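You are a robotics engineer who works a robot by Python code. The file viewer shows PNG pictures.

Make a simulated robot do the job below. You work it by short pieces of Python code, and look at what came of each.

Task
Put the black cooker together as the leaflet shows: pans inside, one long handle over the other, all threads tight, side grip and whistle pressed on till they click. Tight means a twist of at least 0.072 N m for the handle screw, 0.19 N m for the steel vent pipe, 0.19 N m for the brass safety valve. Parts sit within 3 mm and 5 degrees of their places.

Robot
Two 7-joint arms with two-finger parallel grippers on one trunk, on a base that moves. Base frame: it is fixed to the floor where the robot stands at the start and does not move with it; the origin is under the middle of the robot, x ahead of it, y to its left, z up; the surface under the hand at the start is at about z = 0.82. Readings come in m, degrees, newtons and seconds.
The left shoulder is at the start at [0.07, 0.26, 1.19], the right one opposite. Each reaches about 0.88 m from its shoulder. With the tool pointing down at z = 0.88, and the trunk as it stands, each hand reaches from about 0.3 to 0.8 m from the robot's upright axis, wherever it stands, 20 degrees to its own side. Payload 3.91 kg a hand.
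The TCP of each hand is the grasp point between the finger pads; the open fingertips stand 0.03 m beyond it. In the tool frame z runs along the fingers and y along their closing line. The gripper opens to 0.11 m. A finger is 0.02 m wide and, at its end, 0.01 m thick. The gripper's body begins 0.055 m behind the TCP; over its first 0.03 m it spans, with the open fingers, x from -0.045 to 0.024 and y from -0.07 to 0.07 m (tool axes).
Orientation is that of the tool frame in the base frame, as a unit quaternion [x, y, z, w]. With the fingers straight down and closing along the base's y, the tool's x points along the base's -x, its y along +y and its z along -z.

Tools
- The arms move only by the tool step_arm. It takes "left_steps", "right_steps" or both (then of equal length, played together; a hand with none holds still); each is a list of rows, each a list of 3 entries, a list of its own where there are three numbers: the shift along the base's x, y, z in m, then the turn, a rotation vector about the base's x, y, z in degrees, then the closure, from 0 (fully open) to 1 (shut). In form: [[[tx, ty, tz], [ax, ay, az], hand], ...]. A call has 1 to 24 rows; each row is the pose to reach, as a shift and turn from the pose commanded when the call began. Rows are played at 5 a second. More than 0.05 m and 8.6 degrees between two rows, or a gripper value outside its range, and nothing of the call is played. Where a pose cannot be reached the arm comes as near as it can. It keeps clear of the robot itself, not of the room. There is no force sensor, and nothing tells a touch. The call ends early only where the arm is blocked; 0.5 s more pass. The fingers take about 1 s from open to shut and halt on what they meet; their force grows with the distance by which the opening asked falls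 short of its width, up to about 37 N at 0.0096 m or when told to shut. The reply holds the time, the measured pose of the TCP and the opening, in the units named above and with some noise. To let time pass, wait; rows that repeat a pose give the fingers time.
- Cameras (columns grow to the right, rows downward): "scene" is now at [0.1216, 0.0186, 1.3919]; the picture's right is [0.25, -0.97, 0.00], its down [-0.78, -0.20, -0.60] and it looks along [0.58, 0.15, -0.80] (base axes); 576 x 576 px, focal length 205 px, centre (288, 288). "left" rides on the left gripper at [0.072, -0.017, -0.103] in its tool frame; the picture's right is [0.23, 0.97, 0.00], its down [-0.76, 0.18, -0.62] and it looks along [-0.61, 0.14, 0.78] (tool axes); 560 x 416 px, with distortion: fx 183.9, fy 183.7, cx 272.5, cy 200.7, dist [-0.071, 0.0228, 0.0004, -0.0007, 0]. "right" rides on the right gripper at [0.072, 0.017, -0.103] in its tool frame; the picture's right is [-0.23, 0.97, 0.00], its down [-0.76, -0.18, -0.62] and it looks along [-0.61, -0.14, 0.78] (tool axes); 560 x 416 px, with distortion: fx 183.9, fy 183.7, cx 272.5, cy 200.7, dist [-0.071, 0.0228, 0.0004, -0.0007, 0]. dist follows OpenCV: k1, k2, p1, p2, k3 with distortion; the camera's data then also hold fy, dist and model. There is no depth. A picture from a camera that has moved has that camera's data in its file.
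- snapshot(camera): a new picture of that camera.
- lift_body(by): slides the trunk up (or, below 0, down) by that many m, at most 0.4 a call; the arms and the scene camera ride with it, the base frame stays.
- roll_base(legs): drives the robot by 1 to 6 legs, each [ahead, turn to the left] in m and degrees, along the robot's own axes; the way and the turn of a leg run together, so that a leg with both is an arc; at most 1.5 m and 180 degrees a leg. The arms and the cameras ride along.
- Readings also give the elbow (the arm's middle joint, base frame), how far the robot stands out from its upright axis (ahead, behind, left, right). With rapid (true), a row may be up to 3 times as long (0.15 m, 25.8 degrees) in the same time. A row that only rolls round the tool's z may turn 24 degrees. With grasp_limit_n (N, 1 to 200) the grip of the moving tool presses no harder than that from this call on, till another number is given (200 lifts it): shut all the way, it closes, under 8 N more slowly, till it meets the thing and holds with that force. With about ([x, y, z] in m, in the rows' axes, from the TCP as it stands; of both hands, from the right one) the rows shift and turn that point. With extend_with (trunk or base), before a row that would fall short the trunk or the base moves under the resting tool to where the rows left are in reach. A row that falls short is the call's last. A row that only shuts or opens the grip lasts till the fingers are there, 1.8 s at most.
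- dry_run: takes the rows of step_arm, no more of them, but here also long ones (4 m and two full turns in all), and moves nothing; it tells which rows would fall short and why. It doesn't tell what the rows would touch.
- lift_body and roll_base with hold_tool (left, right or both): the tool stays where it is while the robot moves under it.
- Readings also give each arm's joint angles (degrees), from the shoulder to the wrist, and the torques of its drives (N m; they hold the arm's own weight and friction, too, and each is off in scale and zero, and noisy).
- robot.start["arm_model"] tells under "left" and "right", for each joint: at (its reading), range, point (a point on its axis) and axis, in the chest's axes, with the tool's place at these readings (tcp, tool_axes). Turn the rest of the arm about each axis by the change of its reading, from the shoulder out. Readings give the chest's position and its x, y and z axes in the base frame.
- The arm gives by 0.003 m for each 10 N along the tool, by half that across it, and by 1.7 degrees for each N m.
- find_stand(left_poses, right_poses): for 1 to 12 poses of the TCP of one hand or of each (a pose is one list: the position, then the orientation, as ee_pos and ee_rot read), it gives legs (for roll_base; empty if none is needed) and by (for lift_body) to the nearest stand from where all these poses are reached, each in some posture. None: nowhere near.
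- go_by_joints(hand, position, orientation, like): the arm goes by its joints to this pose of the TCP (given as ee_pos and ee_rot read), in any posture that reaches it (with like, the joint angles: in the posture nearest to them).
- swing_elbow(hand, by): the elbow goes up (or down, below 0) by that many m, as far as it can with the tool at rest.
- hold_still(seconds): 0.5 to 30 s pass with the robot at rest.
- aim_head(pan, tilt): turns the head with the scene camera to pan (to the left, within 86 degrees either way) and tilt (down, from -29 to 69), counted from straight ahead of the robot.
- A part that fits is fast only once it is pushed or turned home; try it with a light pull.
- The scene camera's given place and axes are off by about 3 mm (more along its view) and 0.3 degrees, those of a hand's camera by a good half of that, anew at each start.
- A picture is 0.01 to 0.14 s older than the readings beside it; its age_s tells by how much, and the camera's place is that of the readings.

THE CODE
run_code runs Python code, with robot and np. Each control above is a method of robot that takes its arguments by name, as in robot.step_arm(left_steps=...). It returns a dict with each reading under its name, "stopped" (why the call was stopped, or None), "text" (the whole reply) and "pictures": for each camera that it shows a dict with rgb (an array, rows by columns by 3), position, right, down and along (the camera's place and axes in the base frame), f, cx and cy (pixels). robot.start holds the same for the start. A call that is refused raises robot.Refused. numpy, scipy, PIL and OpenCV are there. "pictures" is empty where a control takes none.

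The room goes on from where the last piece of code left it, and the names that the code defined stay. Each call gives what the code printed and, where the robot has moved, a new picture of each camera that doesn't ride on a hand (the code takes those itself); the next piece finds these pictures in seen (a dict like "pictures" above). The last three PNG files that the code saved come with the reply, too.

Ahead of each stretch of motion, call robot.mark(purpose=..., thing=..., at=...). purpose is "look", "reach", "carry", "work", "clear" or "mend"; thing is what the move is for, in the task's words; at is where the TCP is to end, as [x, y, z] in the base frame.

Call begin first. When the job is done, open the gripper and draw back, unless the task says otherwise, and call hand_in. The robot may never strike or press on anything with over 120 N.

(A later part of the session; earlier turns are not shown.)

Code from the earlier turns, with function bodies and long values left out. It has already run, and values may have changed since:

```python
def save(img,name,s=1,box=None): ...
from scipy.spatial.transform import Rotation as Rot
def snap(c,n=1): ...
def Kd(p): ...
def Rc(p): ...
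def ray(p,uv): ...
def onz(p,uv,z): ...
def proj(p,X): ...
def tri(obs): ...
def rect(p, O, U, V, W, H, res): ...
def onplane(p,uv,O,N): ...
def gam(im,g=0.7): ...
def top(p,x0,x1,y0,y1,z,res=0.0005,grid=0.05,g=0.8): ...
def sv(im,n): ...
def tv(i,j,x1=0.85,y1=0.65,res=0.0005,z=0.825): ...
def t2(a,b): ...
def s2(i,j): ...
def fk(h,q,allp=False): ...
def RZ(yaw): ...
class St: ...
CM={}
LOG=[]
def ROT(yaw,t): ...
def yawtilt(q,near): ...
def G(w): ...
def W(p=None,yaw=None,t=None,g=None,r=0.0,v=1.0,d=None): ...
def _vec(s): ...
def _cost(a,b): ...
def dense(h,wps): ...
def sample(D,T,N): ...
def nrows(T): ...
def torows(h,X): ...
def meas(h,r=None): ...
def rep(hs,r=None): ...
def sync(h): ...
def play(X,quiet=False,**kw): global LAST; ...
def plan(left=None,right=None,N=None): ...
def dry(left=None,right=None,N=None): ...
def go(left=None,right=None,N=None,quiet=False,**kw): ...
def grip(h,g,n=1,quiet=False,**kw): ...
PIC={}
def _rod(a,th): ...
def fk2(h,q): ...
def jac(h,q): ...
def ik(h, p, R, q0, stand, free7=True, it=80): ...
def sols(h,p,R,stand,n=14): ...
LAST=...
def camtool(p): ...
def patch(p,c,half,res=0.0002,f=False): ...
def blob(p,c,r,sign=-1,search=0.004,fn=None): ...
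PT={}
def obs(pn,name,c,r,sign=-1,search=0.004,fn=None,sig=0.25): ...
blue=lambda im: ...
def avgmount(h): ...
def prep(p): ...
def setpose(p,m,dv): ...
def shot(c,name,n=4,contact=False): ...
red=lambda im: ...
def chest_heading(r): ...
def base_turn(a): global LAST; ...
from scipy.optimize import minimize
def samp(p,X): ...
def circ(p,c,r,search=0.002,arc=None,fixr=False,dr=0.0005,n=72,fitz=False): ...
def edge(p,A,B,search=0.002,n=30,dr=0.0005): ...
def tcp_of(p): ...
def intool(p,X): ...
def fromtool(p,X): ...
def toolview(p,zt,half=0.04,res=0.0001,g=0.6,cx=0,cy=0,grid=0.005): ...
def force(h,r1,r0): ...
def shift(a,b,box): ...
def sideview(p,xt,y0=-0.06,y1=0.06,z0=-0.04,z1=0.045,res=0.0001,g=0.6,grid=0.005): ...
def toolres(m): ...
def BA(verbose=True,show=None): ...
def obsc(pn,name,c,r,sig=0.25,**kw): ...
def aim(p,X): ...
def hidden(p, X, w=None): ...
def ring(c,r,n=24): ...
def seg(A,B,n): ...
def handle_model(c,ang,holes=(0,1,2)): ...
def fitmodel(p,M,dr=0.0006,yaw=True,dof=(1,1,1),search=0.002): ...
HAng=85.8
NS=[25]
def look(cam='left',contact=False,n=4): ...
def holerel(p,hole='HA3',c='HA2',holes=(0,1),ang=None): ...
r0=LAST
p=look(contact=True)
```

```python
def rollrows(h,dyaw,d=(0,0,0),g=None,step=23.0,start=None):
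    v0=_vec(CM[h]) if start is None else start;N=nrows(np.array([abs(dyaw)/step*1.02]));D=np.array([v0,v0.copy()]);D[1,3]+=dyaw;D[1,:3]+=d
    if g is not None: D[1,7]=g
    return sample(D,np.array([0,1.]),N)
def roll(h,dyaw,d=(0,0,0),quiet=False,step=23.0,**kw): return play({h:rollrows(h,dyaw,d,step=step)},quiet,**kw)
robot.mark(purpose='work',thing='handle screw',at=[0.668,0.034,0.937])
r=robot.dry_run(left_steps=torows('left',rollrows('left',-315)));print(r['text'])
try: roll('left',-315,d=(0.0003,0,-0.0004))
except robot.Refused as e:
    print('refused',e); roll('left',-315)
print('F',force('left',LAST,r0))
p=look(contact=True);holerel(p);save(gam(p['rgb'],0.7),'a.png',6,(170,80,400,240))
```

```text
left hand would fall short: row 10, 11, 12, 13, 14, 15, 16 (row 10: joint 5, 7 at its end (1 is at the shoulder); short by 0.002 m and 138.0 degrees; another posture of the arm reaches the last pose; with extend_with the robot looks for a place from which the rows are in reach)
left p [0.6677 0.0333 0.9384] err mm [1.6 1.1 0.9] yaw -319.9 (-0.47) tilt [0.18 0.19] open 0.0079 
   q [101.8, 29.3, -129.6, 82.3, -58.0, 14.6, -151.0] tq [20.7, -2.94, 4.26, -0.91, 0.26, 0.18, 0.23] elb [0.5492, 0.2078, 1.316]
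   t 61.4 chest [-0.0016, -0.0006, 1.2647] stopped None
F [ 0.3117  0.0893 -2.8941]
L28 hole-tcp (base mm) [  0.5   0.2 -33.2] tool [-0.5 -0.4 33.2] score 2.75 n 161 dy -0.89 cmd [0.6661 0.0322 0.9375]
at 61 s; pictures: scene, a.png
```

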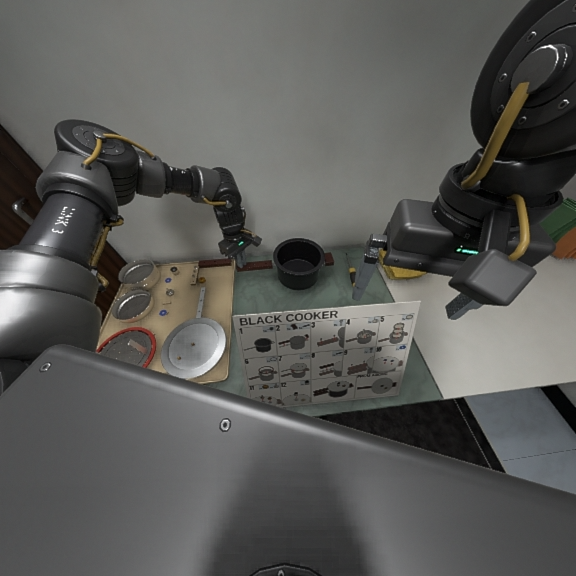

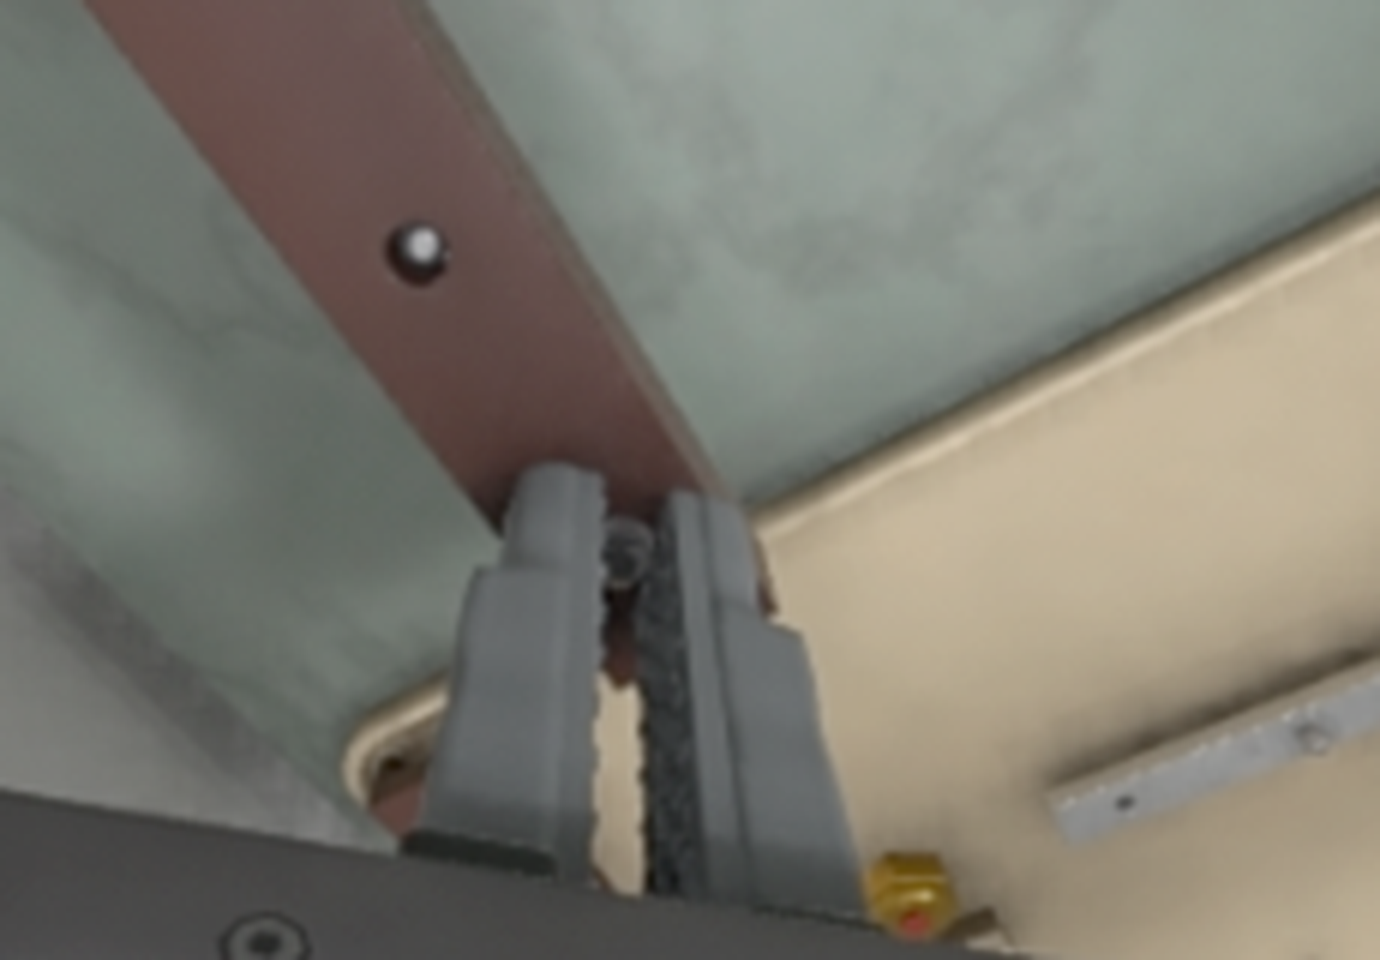

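```python
def back(h,dyaw,w,d=(0,0,0),quiet=False):
    v=_vec(CM[h]);v[7]=G(w);X=np.vstack([v,rollrows(h,dyaw,d,start=v)]);return play({h:X},quiet)
def stroke(h,dyaw,d=(0,0,0),quiet=False,step=23.0,**kw):
    v=_vec(CM[h]);v[7]=1.0;X=np.vstack([v,rollrows(h,dyaw,d,start=v,step=step)]);return play({h:X},quiet,**kw)
back('left',320,0.014)
p=look();holerel(p)
sv(np.hstack([toolview(PIC['L27'],0.025,half=0.02,res=0.00006,g=0.6),toolview(p,0.025,half=0.02,res=0.00006,g=0.6)]),'a.png')
```

```text
left p [0.6672 0.0339 0.9361] err mm [ 1.1  1.7 -1.4] yaw 0.5 (-0.14) tilt [0.23 0.23] open 0.014 
   q [91.7, 33.3, -107.5, 78.1, -74.3, 4.7, 161.0] tq [21.41, -0.66, 6.07, -0.13, 0.08, -0.05, 0.25] elb [0.5531, 0.2284, 1.266]
   t 65.5 chest [-0.0007, -0.0005, 1.2648] stopped None
L29 hole-tcp (base mm) [ -0.6  -0.5 -31.7] tool [ 0.5 -0.6 31.7] score 2.72 n 179 dy 0.45 cmd [0.6661 0.0322 0.9375]
at 66 s; pictures: scene, a.png
```

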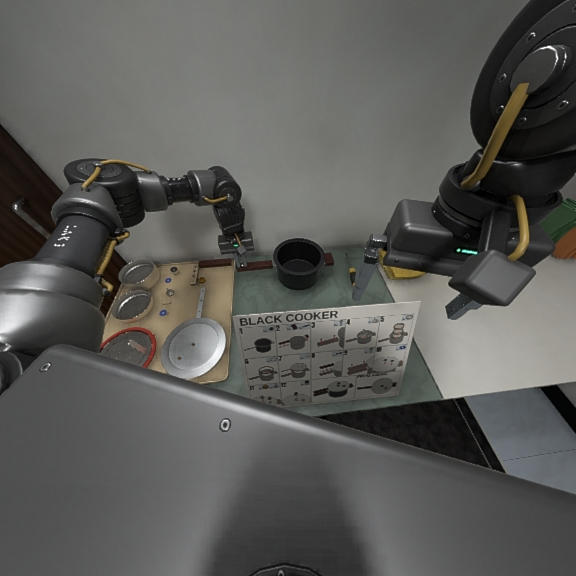

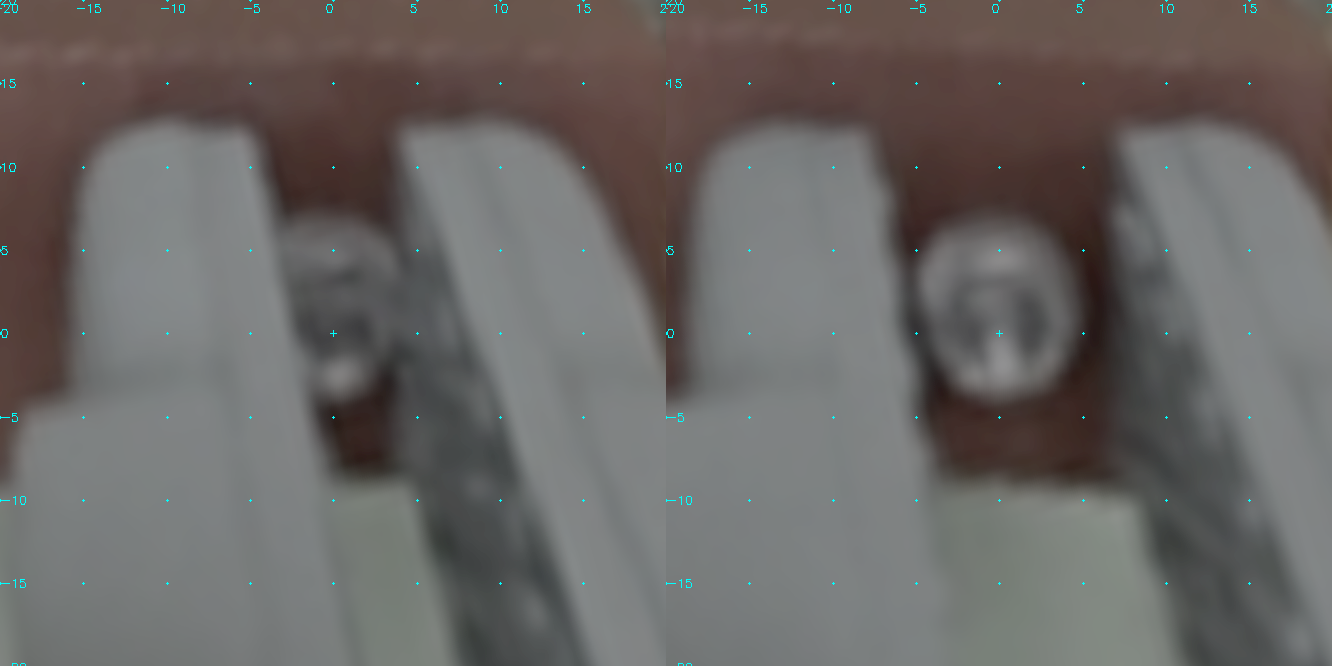

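```python
ims=[toolview(PIC['L29'],0.0317,half=0.016,res=0.00008,g=0.6,cx=0.0)]
for k in range(2):
    stroke('left',-322,d=(0,0,-0.0007));p=look(contact=True);holerel(p)
    back('left',322,0.014,d=(0,0,0.0007));p=look();holerel(p);ims.append(toolview(p,0.0317,half=0.016,res=0.00008,g=0.6))
sv(np.hstack(ims),'a.png')
```

```text
left p [0.6679 0.034  0.9354] err mm [ 1.8  1.8 -1.4] yaw -321.5 (-0.06) tilt [0.18 0.18] open 0.0078 
   q [102.2, 29.2, -130.6, 82.4, -56.9, 15.0, -152.4] tq [22.29, -3.22, 5.15, -1.82, 0.03, 0.21, 0.08] elb [0.5512, 0.2091, 1.3151]
   t 69.8 chest [0.0003, -0.0005, 1.2643] stopped None
L30 hole-tcp (base mm) [ -1.4  -0.8 -30.8] tool [ 1.5  0.1 30.8] score 2.76 n 163 dy -0.27 cmd [0.6661 0.0322 0.9368]
left p [0.6676 0.0332 0.9361] err mm [ 1.5  1.  -1.4] yaw 0.5 (-0.14) tilt [ 0.34 -0.11] open 0.0136 
   q [90.7, 33.4, -106.2, 77.7, -74.9, 3.8, 160.6] tq [21.36, -0.97, 6.22, -0.24, -0.05, -0.02, 0.21] elb [0.5542, 0.2287, 1.2606]
   t 74.0 chest [-0.0005, -0.0004, 1.2682] stopped None
L31 hole-tcp (base mm) [  1.   -0.2 -31.5] tool [-1.  -0.3 31.5] score 2.75 n 177 dy 0.18 cmd [0.6661 0.0322 0.9375]
left p [0.6672 0.033  0.936 ] err mm [ 1.1  0.8 -0.8] yaw -321.8 (-0.43) tilt [0. 0.] open 0.0079 
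   q [101.5, 29.2, -130.3, 82.2, -56.7, 14.5, -152.8] tq [22.08, -1.13, 4.46, -1.78, -0.51, -0.12, 0.23] elb [0.5503, 0.2077, 1.3171]
   t 78.4 chest [-0.0004, -0.0006, 1.2694] stopped None
L32 hole-tcp (base mm) [  0.5  -0.2 -31.3] tool [-0.3 -0.4 31.3] score 2.84 n 164 dy -0.10 cmd [0.6661 0.0322 0.9368]
left p [0.6675 0.0335 0.9366] err mm [ 1.4  1.3 -0.9] yaw 0.6 (-0.03) tilt [0.23 0.12] open 0.0136 
   q [91.1, 33.3, -106.9, 77.8, -74.6, 4.3, 160.8] tq [22.65, -1.08, 6.61, -0.59, 0.0, 0.22, 0.16] elb [0.5551, 0.2264, 1.2672]
   t 82.5 chest [0.0007, 0.0008, 1.2672] stopped None
L33 hole-tcp (base mm) [ -2.   -0.3 -30.9] tool [ 1.9 -0.4 30.9] score 2.77 n 179 dy 0.96 cmd [0.6661 0.0322 0.9375]
at 83 s; pictures: scene, a.png
```

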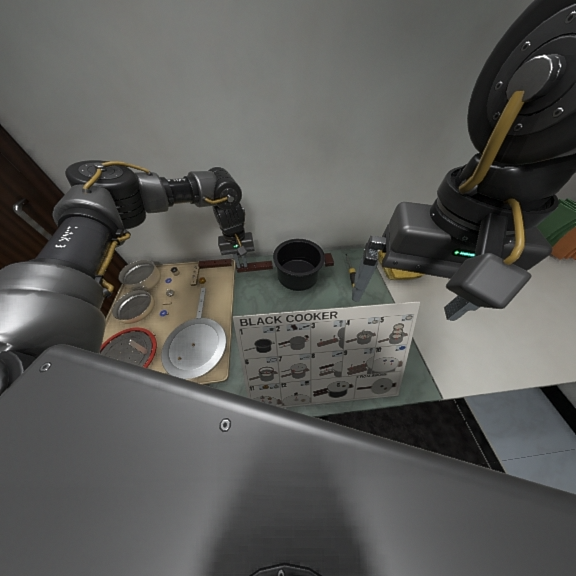

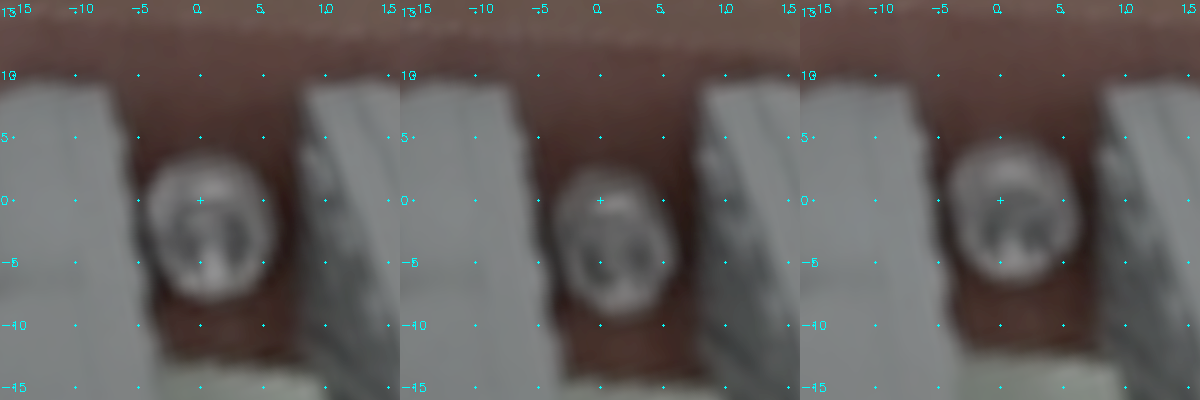

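```python
def headh(p,hole='HA3',show=False):
    # far edge of the head against the far edge of the handle, both along the view
    c=PT[hole].copy();u=np.array([np.cos(np.radians(HAng)),np.sin(np.radians(HAng)),0]);v=-np.cross([0,0,1],u)
    A,B,ang=edge(p,c+v*0.014-u*0.002,c+v*0.014+u*0.006,search=0.003,n=12)
    e=((A+B)/2-c)@v-0.014;c=c+v*e
    cam=p['position'];best=None
    X,r,s=circ(p,c+(c-cam)*[1,1,0]/(cam[2]-c[2])*0.007,0.0042,search=0.003,arc=[(-70,80)],fixr=True,dr=0.0004)
    h=((X-c)@v)/((X-cam)@v)*(cam[2]-c[2]);return round(h*1e3,2),round(e*1e3,2),round(s,2)
for n in ['L29','L31','L33']: print(n,headh(PIC[n]))
sv(np.hstack([top(PIC[n],0.65,0.69,0.015,0.055,0.9054,res=0.00008,g=0.6,grid=0.01) for n in ['L29','L31','L33']]),'a.png')
```

```text
L29 (np.float64(8.03), np.float64(-2.17), np.float64(3.51))
L31 (np.float64(7.06), np.float64(-0.06), np.float64(3.12))
L33 (np.float64(7.0), np.float64(-2.3), np.float64(3.25))
at 83 s; pictures: a.png
```

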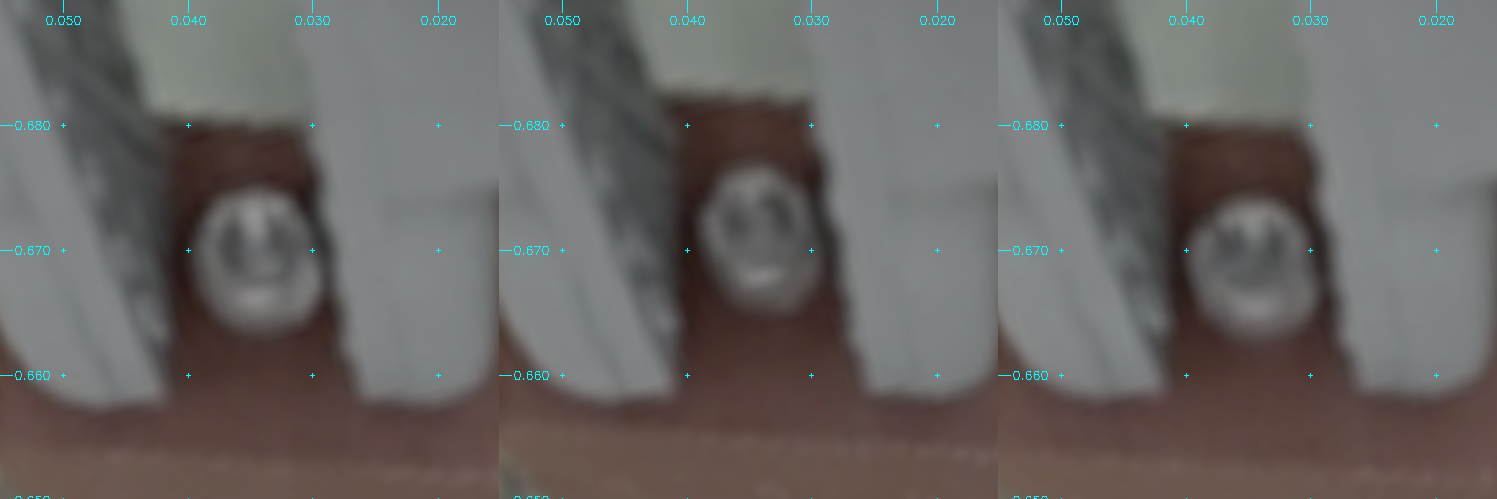

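```python
ims=[]
for k in range(2):
    stroke('left',-322,d=(0,0,-0.0007));p=look(contact=True);holerel(p)
    t7=LAST['left_joint torques'][6]
    back('left',322,0.0145,d=(0,0,0.0007),quiet=True);p=look(n=12);holerel(p);print('   head',headh(p),'t7',t7,LAST['left_joint torques'][6]);ims.append(top(p,0.65,0.69,0.015,0.055,0.9054,res=0.00008,g=0.6,grid=0.01))
    if t7<0.0: break
sv(np.hstack(ims),'a.png')
```

```text
left p [0.6677 0.0339 0.9362] err mm [ 1.6  1.7 -0.6] yaw -321.6 (-0.17) tilt [ 0.25 -0.03] open 0.0079 
   q [101.2, 29.3, -129.8, 82.1, -57.4, 14.0, -152.9] tq [22.16, -3.86, 5.98, -0.46, 0.84, 0.51, 0.17] elb [0.5529, 0.2065, 1.3139]
   t 86.7 chest [0.0001, 0.0, 1.2685] stopped None
L34 hole-tcp (base mm) [ -1.4  -1.9 -32.4] tool [ 2.4 -0.8 32.4] score 2.75 n 163 dy -1.37 cmd [0.6661 0.0322 0.9368]
L35 hole-tcp (base mm) [ -3.2  -0.5 -31.5] tool [ 3.2 -0.7 31.5] score 2.71 n 178 dy 1.03 cmd [0.6661 0.0322 0.9375]
   head (np.float64(9.58), np.float64(-0.14), np.float64(2.45)) t7 0.17 0.25
left p [0.6658 0.0326 0.9362] err mm [-0.3  0.4 -0.6] yaw -321.7 (-0.32) tilt [ 0.04 -0.11] open 0.0073 
   q [102.7, 28.9, -131.6, 82.8, -55.9, 15.2, -152.0] tq [20.15, -3.0, 4.4, -1.69, 0.24, 0.24, 0.08] elb [0.5496, 0.2092, 1.3175]
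   t 95.2 chest [-0.0007, 0.0008, 1.2641] stopped None
L36 hole-tcp (base mm) [  0.3  -0.3 -32. ] tool [ 0.  -0.4 32. ] score 2.88 n 163 dy -0.13 cmd [0.6661 0.0322 0.9368]
L37 hole-tcp (base mm) [ -0.4  -0.6 -31.2] tool [ 0.3 -0.7 31.2] score 2.72 n 180 dy 0.00 cmd [0.6661 0.0322 0.9375]
   head (np.float64(4.84), np.float64(-2.27), np.float64(3.0)) t7 0.08 0.25
at 100 s; pictures: scene, a.png
```

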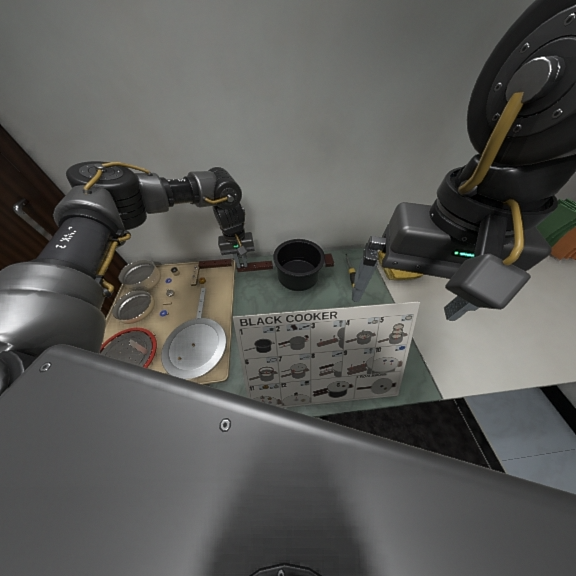

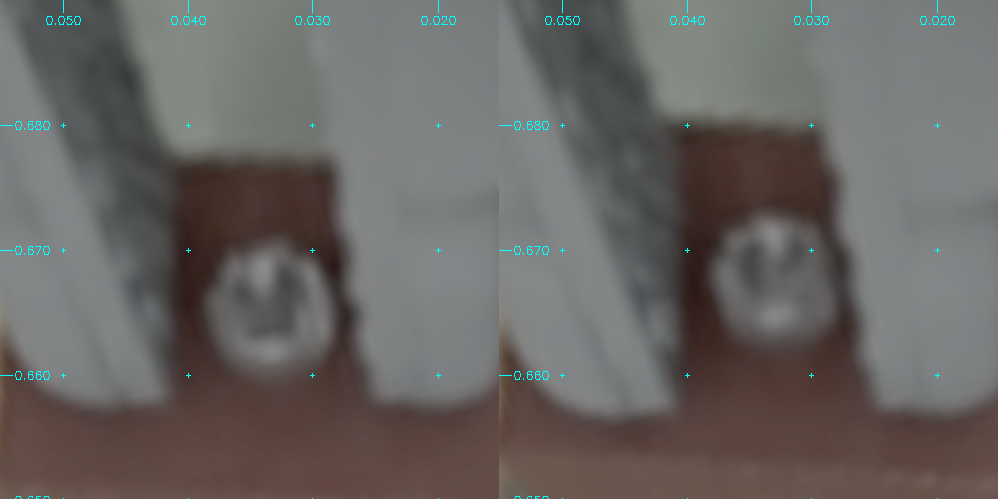

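```python
def stroke(h,dyaw,d=(0,0,0),pre=(0,0,0),quiet=False,step=23.0,**kw):
    v=_vec(CM[h]);v[:3]+=pre;X=[]
    if np.linalg.norm(pre)>0.0004: X.append(v.copy())
    v[7]=1.0;X.append(v.copy());X=np.vstack(X+[rollrows(h,dyaw,d,start=v,step=step)]);return play({h:X},quiet,**kw)
stroke('left',-322,pre=(-0.0004,-0.0006,-0.0006),d=(0,0,-0.0002));p=look(contact=True,n=12);holerel(p)
A=[toolview(PIC['L36'],0.027,half=0.012,res=0.00005,g=0.6),toolview(p,0.027,half=0.012,res=0.00005,g=0.6)];sv(np.hstack(A),'a.png')
```

```text
left p [0.6655 0.0325 0.9362] err mm [-0.2  0.9 -0.5] yaw -321.8 (-0.43) tilt [ 0.15 -0.07] open 0.0071 
   q [102.8, 28.7, -131.8, 82.8, -55.9, 15.3, -151.9] tq [20.02, -3.56, 4.39, -1.55, 0.19, 0.2, 0.04] elb [0.5516, 0.2088, 1.3209]
   t 103.9 chest [-0.0001, 0.0009, 1.2639] stopped None
L38 hole-tcp (base mm) [  0.4  -0.1 -31.9] tool [-0.2 -0.4 31.9] score 2.87 n 164 dy -0.04 cmd [0.6657 0.0316 0.9367]
at 104 s; pictures: scene, a.png
```

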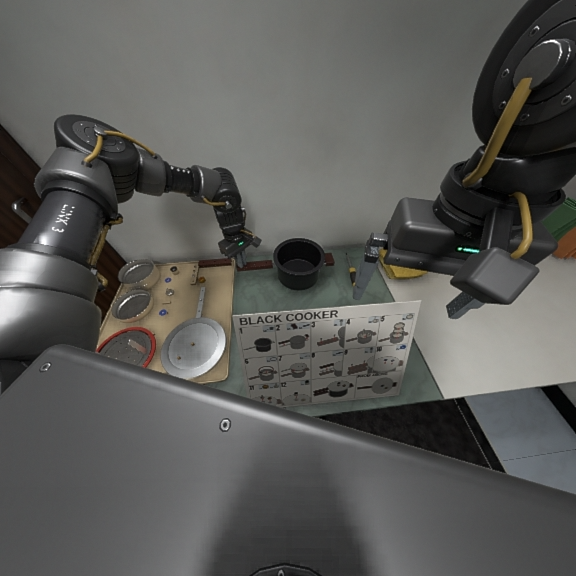

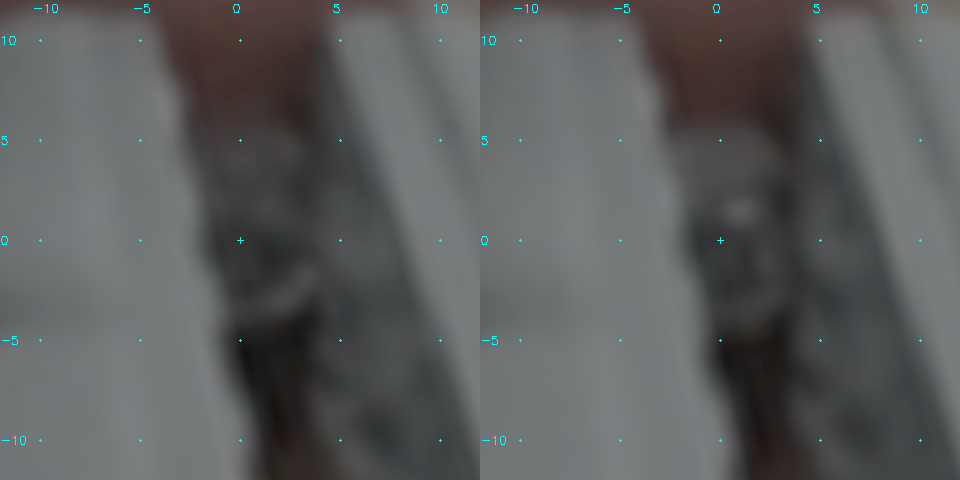

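```python
back('left',322,0.0145);p=look(n=16);holerel(p);print('head',headh(p))
def headview(p,c,half=0.007,res=0.00005):
    im=patch(p,c,half,res);im=(im-im.min())/(im.max()-im.min());return (255*im**0.9).astype(np.uint8)
def headc(p,c):
    X,r,s=circ(p,c,0.0047,search=0.004,arc=[(-100,100)],fixr=True,dr=0.0004);return X
ims=[]
for n in ['L29','L31','L33','L35','L37',p['name']]:
    X=headc(PIC[n],[0.669,0.034,0.9095]);ims.append(headview(PIC[n],X))
sv(np.hstack(ims),'a.png')
```

```text
left p [0.6674 0.0329 0.9359] err mm [ 1.7  1.3 -0.8] yaw 0.6 (-0.03) tilt [0.23 0.  ] open 0.0143 
   q [91.7, 33.4, -107.3, 78.4, -74.4, 4.6, 161.3] tq [21.1, -1.45, 6.14, 0.71, 0.02, 0.21, 0.2] elb [0.556, 0.2285, 1.2658]
   t 108.1 chest [0.0003, 0.0008, 1.2641] stopped None
L39 hole-tcp (base mm) [ -0.9  -0.2 -30.6] tool [ 0.9 -0.3 30.6] score 2.76 n 180 dy 0.49 cmd [0.6657 0.0316 0.9367]
head (np.float64(5.65), np.float64(-2.08), np.float64(3.23))
at 108 s; pictures: scene, a.png
```

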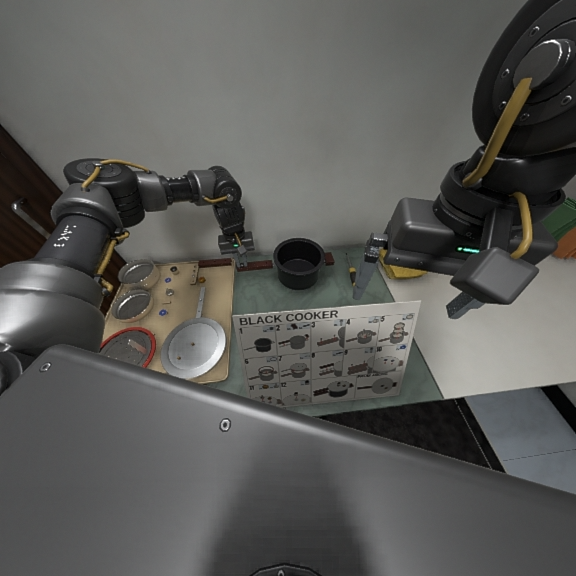

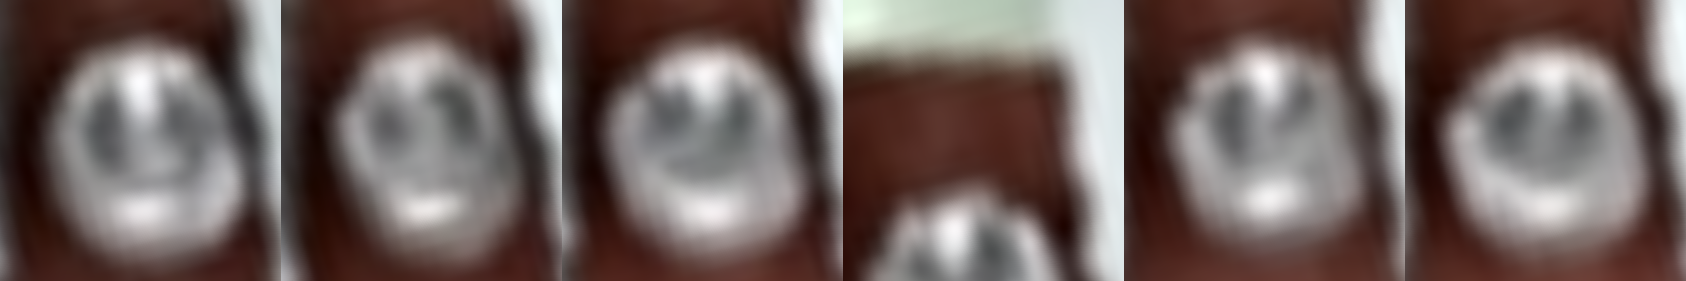

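```python
def snug(h,n=6,da=-10,pre=(0,0,0)):
    T=[];O=[]
    stroke(h,da*2,pre=pre,quiet=True,step=12);T.append(LAST[h+'_joint torques'][6]);O.append(LAST[h+'_opening']);Y=[meas(h)[1]-CM[h]['yaw']]
    for i in range(n-1):
        roll(h,da,quiet=True,step=12);T.append(LAST[h+'_joint torques'][6]);O.append(LAST[h+'_opening']);Y.append(meas(h)[1]-CM[h]['yaw'])
    print('t7',T,'mean %.3f'%np.mean(T),'open',O,'yawerr',np.round(Y,2));rep([h]);return T
fr=[r['left_joint torques'][6] for r,c in LOG if r['left_opening']>0.012];print('free',np.mean(fr),np.std(fr),len(fr))
snug('left',7,-10,pre=(-0.0007,-0.0002,0))
p=look(contact=True,n=8);holerel(p)
```

```text
free 0.23137931034482762 0.056551724137931025 29
t7 [0.16, 0.11, 0.15, 0.13, 0.13, 0.1, 0.24] mean 0.146 open [0.0079, 0.0078, 0.0078, 0.0079, 0.0078, 0.0079, 0.0079] yawerr [-0.05 -0.15  0.03 -0.25 -0.09 -0.33 -0.3 ]
left p [0.6673 0.0328 0.9359] err mm [ 2.3  1.4 -0.8] yaw -79.7 (-0.30) tilt [0.07 0.09] open 0.0079 
   q [97.6, 31.5, -120.4, 80.7, -64.9, 10.6, 85.5] tq [22.38, -2.76, 5.5, -0.8, 0.01, 0.02, 0.24] elb [0.5522, 0.222, 1.2943]
   t 113.3 chest [-0.0002, 0.0001, 1.2654] stopped None
L40 hole-tcp (base mm) [  0.8   1.2 -34.9] tool [ 1.   1.1 34.9] score 2.31 n 51 dy -0.55 cmd [0.665  0.0314 0.9367]
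at 113 s; pictures: scene
```

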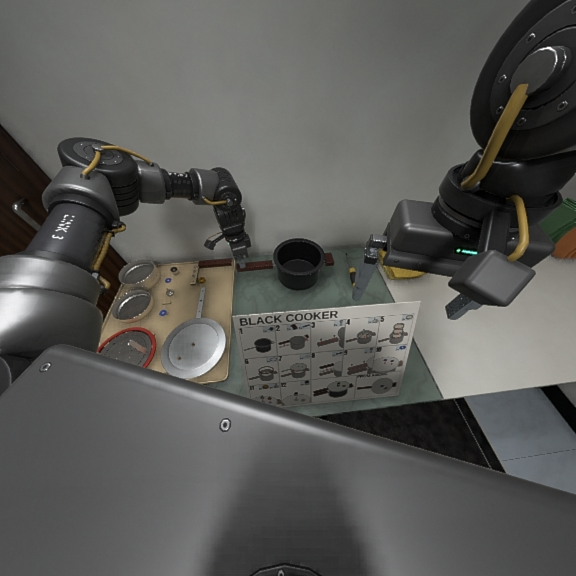

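```python
roll('left',-242,d=(0,0,-0.0003));p=look(contact=True,n=8);holerel(p)
back('left',322,0.0145,d=(0,0,0.0003));p=look(n=16);holerel(p);print('head',headh(p))
ims=[]
for n,x in [('L29',.670),('L31',.672),('L33',.6695),('L35',.666),('L37',.668),('L39',.668),(p['name'],.668)]:
    X,r,s=circ(PIC[n],[x,0.034,0.9054],0.0047,search=0.002,arc=[(-100,100)],fixr=True,dr=0.0004);ims.append(headview(PIC[n],X,half=0.0055))
sv(np.hstack(ims),'a.png')
save(gam(PIC['L11']['rgb'],0.8),'b.png',16,(360,130,430,215))
```

```text
left p [0.666  0.0323 0.9367] err mm [1.  0.9 0.3] yaw -321.5 (-0.06) tilt [0. 0.] open 0.0079 
   q [101.9, 29.1, -130.8, 82.7, -56.4, 14.5, -152.0] tq [22.09, -3.3, 4.67, -1.71, 0.01, 0.09, 0.06] elb [0.55, 0.2046, 1.3184]
   t 116.3 chest [0.0004, 0.0003, 1.2672] stopped None
L41 hole-tcp (base mm) [  0.1  -0.6 -31.2] tool [ 0.2 -0.5 31.2] score 2.84 n 164 dy 0.15 cmd [0.665  0.0314 0.9364]
left p [0.6667 0.0321 0.9365] err mm [ 1.7  0.7 -0.2] yaw 0.3 (-0.26) tilt [0.11 0.  ] open 0.0151 
   q [92.1, 33.3, -108.3, 78.7, -73.7, 5.0, 161.4] tq [21.73, -1.33, 6.29, -0.27, 0.12, 0.07, 0.21] elb [0.5543, 0.2296, 1.2637]
   t 120.5 chest [0.0005, 0.0008, 1.2626] stopped None
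L42 hole-tcp (base mm) [ -1.2  -0.3 -30.4] tool [ 1.2 -0.4 30.4] score 2.75 n 180 dy 0.60 cmd [0.665  0.0314 0.9367]
head (np.float64(5.19), np.float64(-2.44), np.float64(3.0))
at 120 s; pictures: scene, a.png, b.png
```

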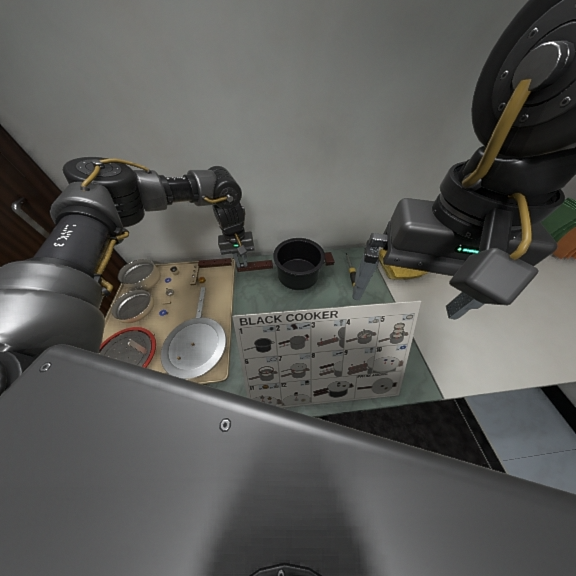

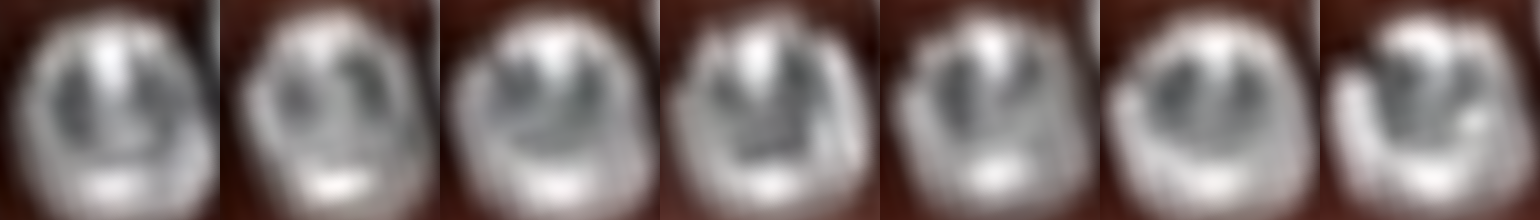

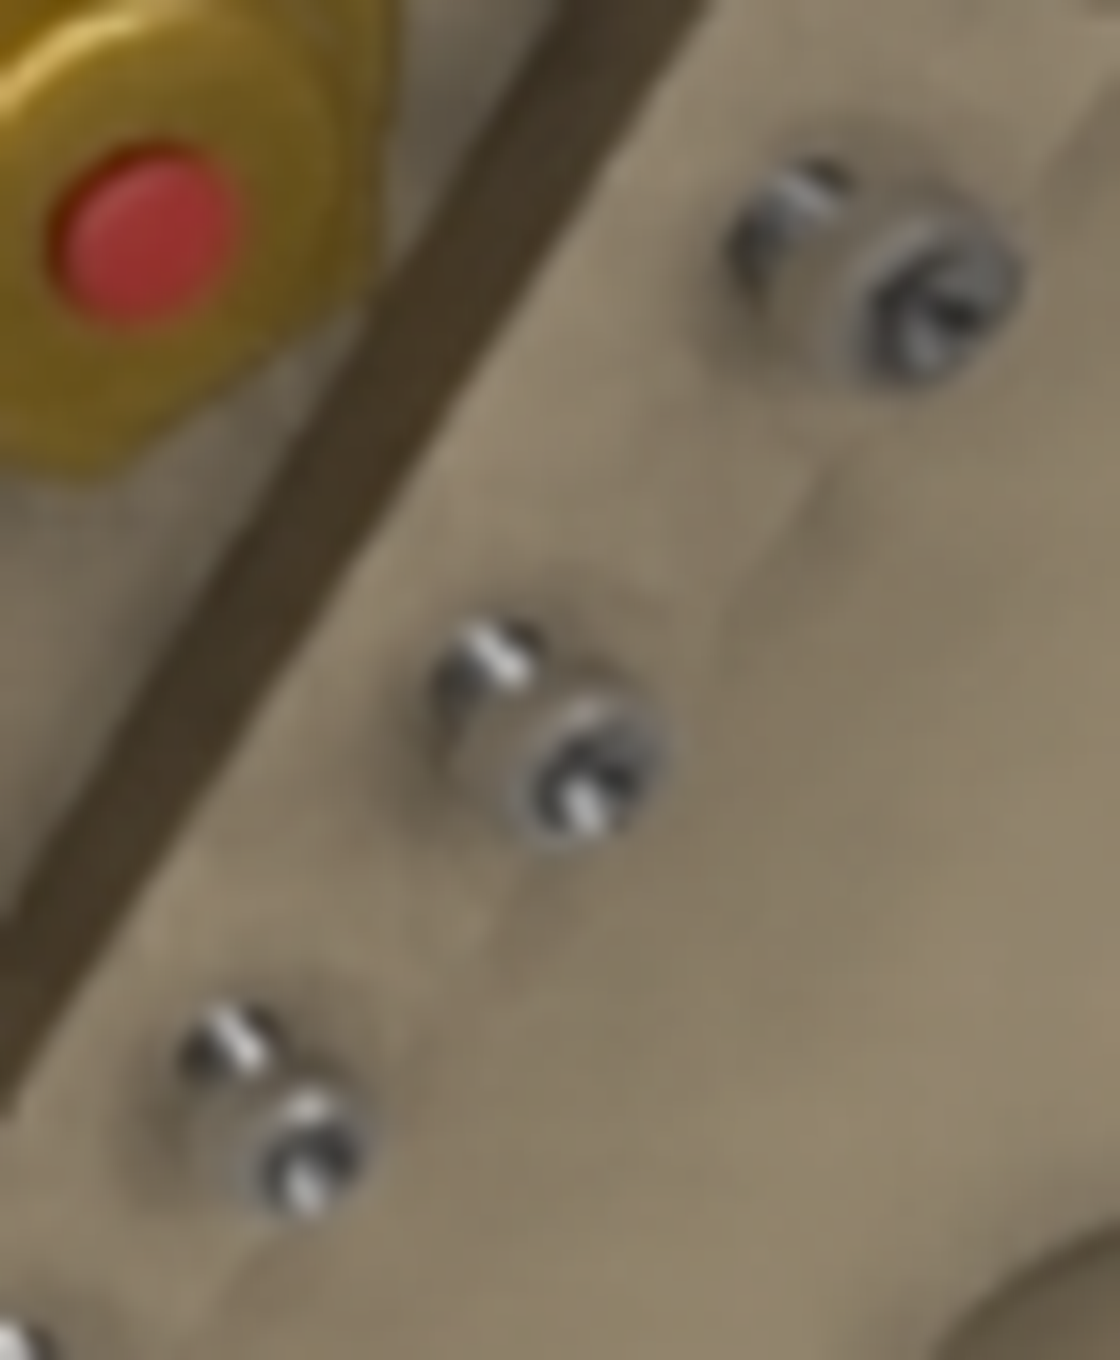

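```python
def t7table(i0=0):
    prev=None;dirn=0
    for i,(r,c) in enumerate(LOG):
        q=r['left_joint angles'][6]
        if prev is not None and abs(q-prev)>0.6: dirn=np.sign(q-prev)
        if i>=i0: print(i,r['clock'],'q7',q,'d',None if prev is None else round(q-prev,1),'dir',dirn,'open',r['left_opening'],'t7',r['left_joint torques'][6])
        prev=q
t7table()
```

```text
0 9.1 q7 -39.5 d None dir 0 open 0.052 t7 0.26
1 9.8 q7 -39.4 d 0.1 dir 0 open 0.0278 t7 0.21
2 13.8 q7 79.5 d 118.9 dir 1.0 open 0.0278 t7 0.2
3 16.8 q7 78.1 d -1.4 dir -1.0 open 0.0278 t7 0.18
4 18.1 q7 70.7 d -7.4 dir -1.0 open 0.0278 t7 0.33
5 19.2 q7 70.7 d 0.0 dir -1.0 open 0.0278 t7 0.31
6 20.5 q7 70.7 d 0.0 dir -1.0 open 0.0448 t7 0.27
7 23.7 q7 142.0 d 71.3 dir 1.0 open 0.0766 t7 0.27
8 25.1 q7 136.1 d -5.9 dir -1.0 open 0.0766 t7 0.24
9 29.6 q7 20.5 d -115.6 dir -1.0 open 0.0692 t7 0.17
10 30.9 q7 19.1 d -1.4 dir -1.0 open 0.0692 t7 0.27
11 32.2 q7 19.1 d 0.0 dir -1.0 open 0.0552 t7 0.22
12 34.9 q7 87.1 d 68.0 dir 1.0 open 0.0552 t7 0.28
13 38.7 q7 76.0 d -11.1 dir -1.0 open 0.0552 t7 0.25
14 40.2 q7 74.3 d -1.7 dir -1.0 open 0.0552 t7 0.29
15 41.6 q7 73.9 d -0.4 dir -1.0 open 0.0552 t7 0.37
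16 42.3 q7 73.8 d -0.1 dir -1.0 open 0.0552 t7 0.14
17 42.9 q7 73.7 d -0.1 dir -1.0 open 0.0552 t7 0.17
18 43.8 q7 74.1 d 0.4 dir -1.0 open 0.0552 t7 0.23
19 45.0 q7 73.7 d -0.4 dir -1.0 open 0.0721 t7 0.18
20 47.4 q7 108.3 d 34.6 dir 1.0 open 0.0182 t7 0.2
21 51.0 q7 135.4 d 27.1 dir 1.0 open 0.0182 t7 0.24
22 51.8 q7 135.2 d -0.2 dir 1.0 open 0.0182 t7 0.11
23 52.6 q7 135.3 d 0.1 dir 1.0 open 0.0079 t7 0.22
24 55.1 q7 158.3 d 23.0 dir 1.0 open 0.0079 t7 0.17
25 56.6 q7 158.9 d 0.6 dir 1.0 open 0.0079 t7 0.22
26 57.5 q7 158.9 d 0.0 dir 1.0 open 0.0079 t7 0.31
27 57.8 q7 159.0 d 0.1 dir 1.0 open 0.0079 t7 0.25
28 61.4 q7 -151.0 d -310.0 dir -1.0 open 0.0079 t7 0.23
29 65.5 q7 161.0 d 312.0 dir 1.0 open 0.014 t7 0.25
30 69.8 q7 -152.4 d -313.4 dir -1.0 open 0.0078 t7 0.08
31 74.0 q7 160.6 d 313.0 dir 1.0 open 0.0136 t7 0.21
32 78.4 q7 -152.8 d -313.4 dir -1.0 open 0.0079 t7 0.23
33 82.5 q7 160.8 d 313.6 dir 1.0 open 0.0136 t7 0.16
34 86.7 q7 -152.9 d -313.7 dir -1.0 open 0.0079 t7 0.17
35 91.1 q7 161.1 d 314.0 dir 1.0 open 0.0145 t7 0.25
36 95.2 q7 -152.0 d -313.1 dir -1.0 open 0.0073 t7 0.08
37 99.6 q7 160.6 d 312.6 dir 1.0 open 0.0142 t7 0.25
38 103.9 q7 -151.9 d -312.5 dir -1.0 open 0.0071 t7 0.04
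39 108.1 q7 161.3 d 313.2 dir 1.0 open 0.0143 t7 0.2
40 109.7 q7 142.3 d -19.0 dir -1.0 open 0.0079 t7 0.16
41 110.3 q7 132.5 d -9.8 dir -1.0 open 0.0078 t7 0.11
42 110.9 q7 123.1 d -9.4 dir -1.0 open 0.0078 t7 0.15
43 111.5 q7 113.2 d -9.9 dir -1.0 open 0.0079 t7 0.13
44 112.2 q7 104.7 d -8.5 dir -1.0 open 0.0078 t7 0.13
45 112.7 q7 95.0 d -9.7 dir -1.0 open 0.0079 t7 0.1
46 113.3 q7 85.5 d -9.5 dir -1.0 open 0.0079 t7 0.24
47 116.3 q7 -152.0 d -237.5 dir -1.0 open 0.0079 t7 0.06
48 120.5 q7 161.4 d 313.4 dir 1.0 open 0.0151 t7 0.21
at 120 s; pictures: none, as the robot has not moved
```

```python
robot.mark(purpose='reach',thing='handle screw',at=[0.7102,0.2374,0.871])
o=np.array([-0.0013,-0.002,0.0005]);c=CM['left']['p']
go(left=[W([c[0],c[1],0.965],r=0.015,v=0.6),W([0.69,0.16,0.965],-4.4,g=G(0.018),r=0.04),W(o+[0.7102,0.2374,0.925],r=0.02),W(o+[0.7102,0.2374,0.892],v=0.6)])
p=look();nm=p['name']
def marks(nm,names):
    for n in names:
        if hidden(PIC[nm],[PT[n]])[0]: continue
        if n=='valve': print(n,obs(nm,n,PT[n],.004,1,fn=red),end=' ')
        elif n in('lt3','lt1'): print(n,obsc(nm,n,PT[n],.0026,search=0.003),end=' ')
        elif n in('w1','w2'): print(n,obsc(nm,n,PT[n],.012,search=0.004),end=' ')
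        else: print(n,obs(nm,n,PT[n],.003),end=' ')
        print()
marks(nm,['valve','lt3','w2'])
PT['s2']=np.array([0.7103,0.2374,0.846]);PT['s3']=np.array([0.7343,0.2354,0.846]);PT['s4']=np.array([0.7583,0.2334,0.846])
print(obsc('L1','s2',PT['s2'],.004,sig=.4),obs('L11','s2',PT['s2'],.003,sig=0.6),obs('L11','s3',PT['s3'],.003,sig=0.6),obs('L9','s2',PT['s2'],.003,sig=0.6),obs('L9','s3',PT['s3'],.003,sig=0.6),obs(nm,'s2',PT['s2'],.003,search=0.003,sig=0.5))
BA(show=[nm]);print(PT['s1'],PT['s2'],PT['s3'],intool(p,PT['s2']))
sv(top(p,0.66,0.78,0.19,0.28,0.846,res=0.00012,g=0.8,grid=0.01),'b.png')
```

```text
left p [0.7104 0.2367 0.8927] err mm [1.5 1.3 0.2] yaw -4.4 (0.04) tilt [0.   0.11] open 0.0178 
   q [91.3, 51.7, -119.0, 71.7, -63.5, 9.2, 132.9] tq [18.99, -0.99, 6.01, -0.38, 0.03, 0.04, 0.19] elb [0.5265, 0.3478, 1.2571]
   t 122.5 chest [-0.0005, 0.0004, 1.2657] stopped None
valve (array([0.6904, 0.2066, 0.8421]), np.float32(32.109577)) 
lt3 (array([0.6278, 0.198 , 0.8404]), np.float64(0.0027), np.float64(6.46)) 
w2 (array([0.7192, 0.3415, 0.8289]), np.float64(0.0124), np.float64(2.81)) 
(array([0.7086, 0.2375, 0.846 ]), np.float64(0.0039), np.float64(2.48)) (array([0.7091, 0.2375, 0.846 ]), np.float32(11.082787)) (array([0.7329, 0.2362, 0.846 ]), np.float32(12.490974)) (array([0.7102, 0.2376, 0.846 ]), np.float32(15.932732)) (array([0.7334, 0.2362, 0.846 ]), np.float32(15.063072)) (array([0.71  , 0.2372, 0.846 ]), np.float32(16.45145))
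cost 26.8 {'left': array([-1.12, -1.14,  1.01, -0.07,  0.57, -0.87]), 'right': array([ 0.,  0.,  0., -0., -0.,  0.]), 'scene': array([ 0.89, -1.06, -0.77,  2.66,  1.71,  0.72])}
L43 dv [-0.27  0.07  0.73  0.52 -0.1  -0.26] rms px 0.34 []
[0.6863 0.2395 0.8455] [0.7093 0.2374 0.8456] [0.7331 0.2363 0.8455] [0.0012 0.0007 0.0475]
at 123 s; pictures: scene, b.png
```

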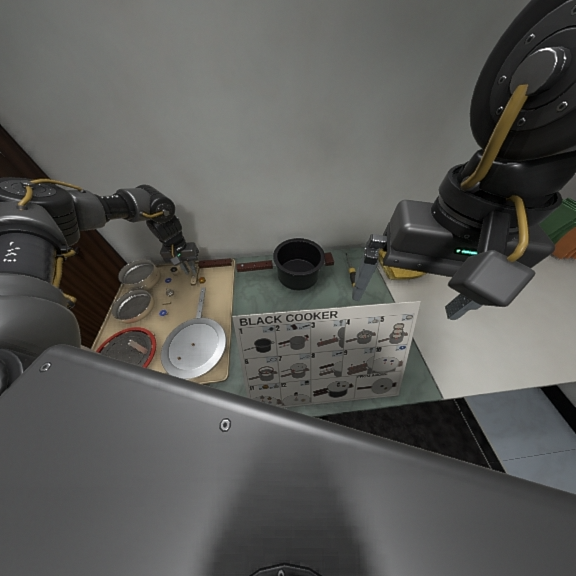

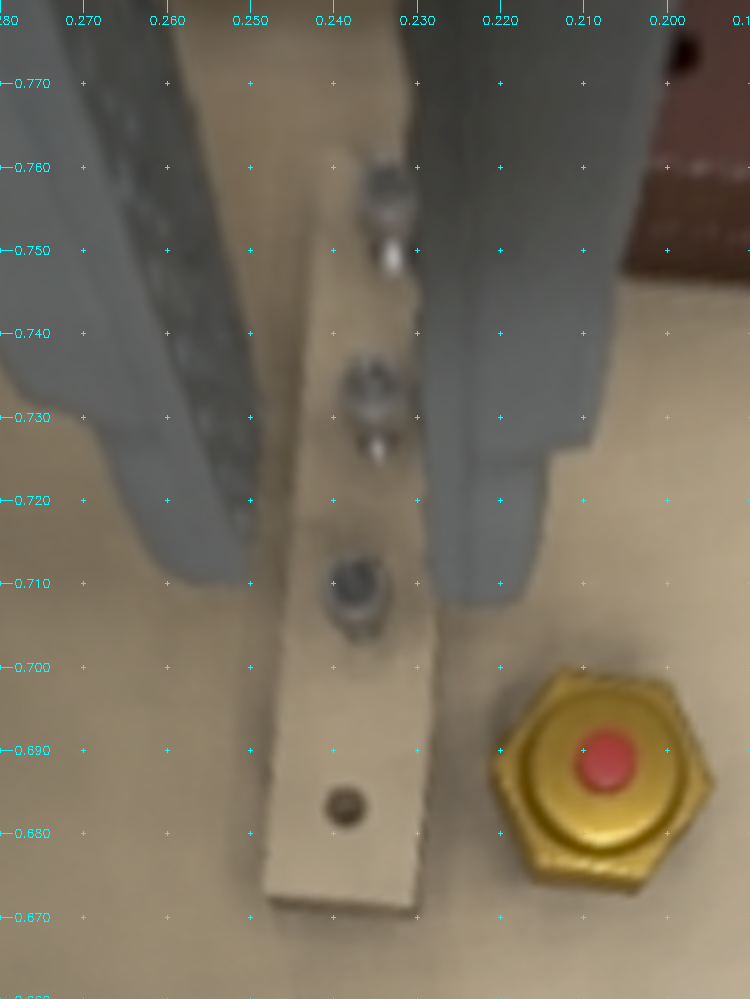

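```python
a=aim(p,[0.7093,0.2374,0.8712])
go(left=[W([a[0],a[1],0.882],r=0.004,v=0.3),W(a,v=0.2)],quiet=True)
p=look();A=toolview(p,0.025,half=0.02,res=0.00006,g=0.8)
grip('left',1.0)
assert 0.006<LAST['left_opening']<0.010
robot.mark(purpose='carry',thing='handle screw',at=[0.661,-0.056,0.939])
c=CM['left']['p']
go(left=[W([c[0],c[1],0.90],v=0.35,r=0.005),W([c[0]-0.005,c[1]-0.02,0.985],r=0.04),W(o+[0.661,-0.056,0.985],-8,r=0.02),W(o+[0.661,-0.056,0.968],v=0.4)])
p=look(n=8);save(gam(p['rgb'],0.7),'a.png',6,(190,80,420,240))
sv(np.hstack([A,toolview(p,0.045,half=0.02,res=0.00006,g=0.6)]),'b.png')
holerel(p,'HA1',holes=(0,1))
```

```text
left p [0.7091 0.238  0.8694] err mm [ 1.5  1.7 -1.3] yaw -4.6 (-0.19) tilt [ 0.11 -0.  ] open 0.0078 
   q [88.2, 51.1, -118.7, 70.0, -61.2, 8.7, 132.3] tq [19.12, -0.34, 5.3, -0.99, -0.01, 0.09, 0.2] elb [0.5291, 0.346, 1.2424]
   t 124.2 chest [-0.0005, 0.0007, 1.2657] stopped None
left p [ 0.6611 -0.0557  0.969 ] err mm [1.4 2.3 0.5] yaw -8.0 (-0.02) tilt [0.02 0.23] open 0.0078 
   q [95.5, 20.6, -111.2, 70.0, -73.5, 11.5, 157.4] tq [24.28, -1.27, 5.67, -1.18, 0.07, 0.08, 0.27] elb [0.5502, 0.1452, 1.2955]
   t 127.2 chest [0.0005, -0.0, 1.2699] stopped None
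L45 hole-tcp (base mm) [ -0.7  -1.9 -62.8] tool [ 0.2 -2.  62.8] score 2.67 n 189 dy 0.87 cmd [ 0.6597 -0.058   0.9685]
at 127 s; pictures: scene, a.png, b.png
```

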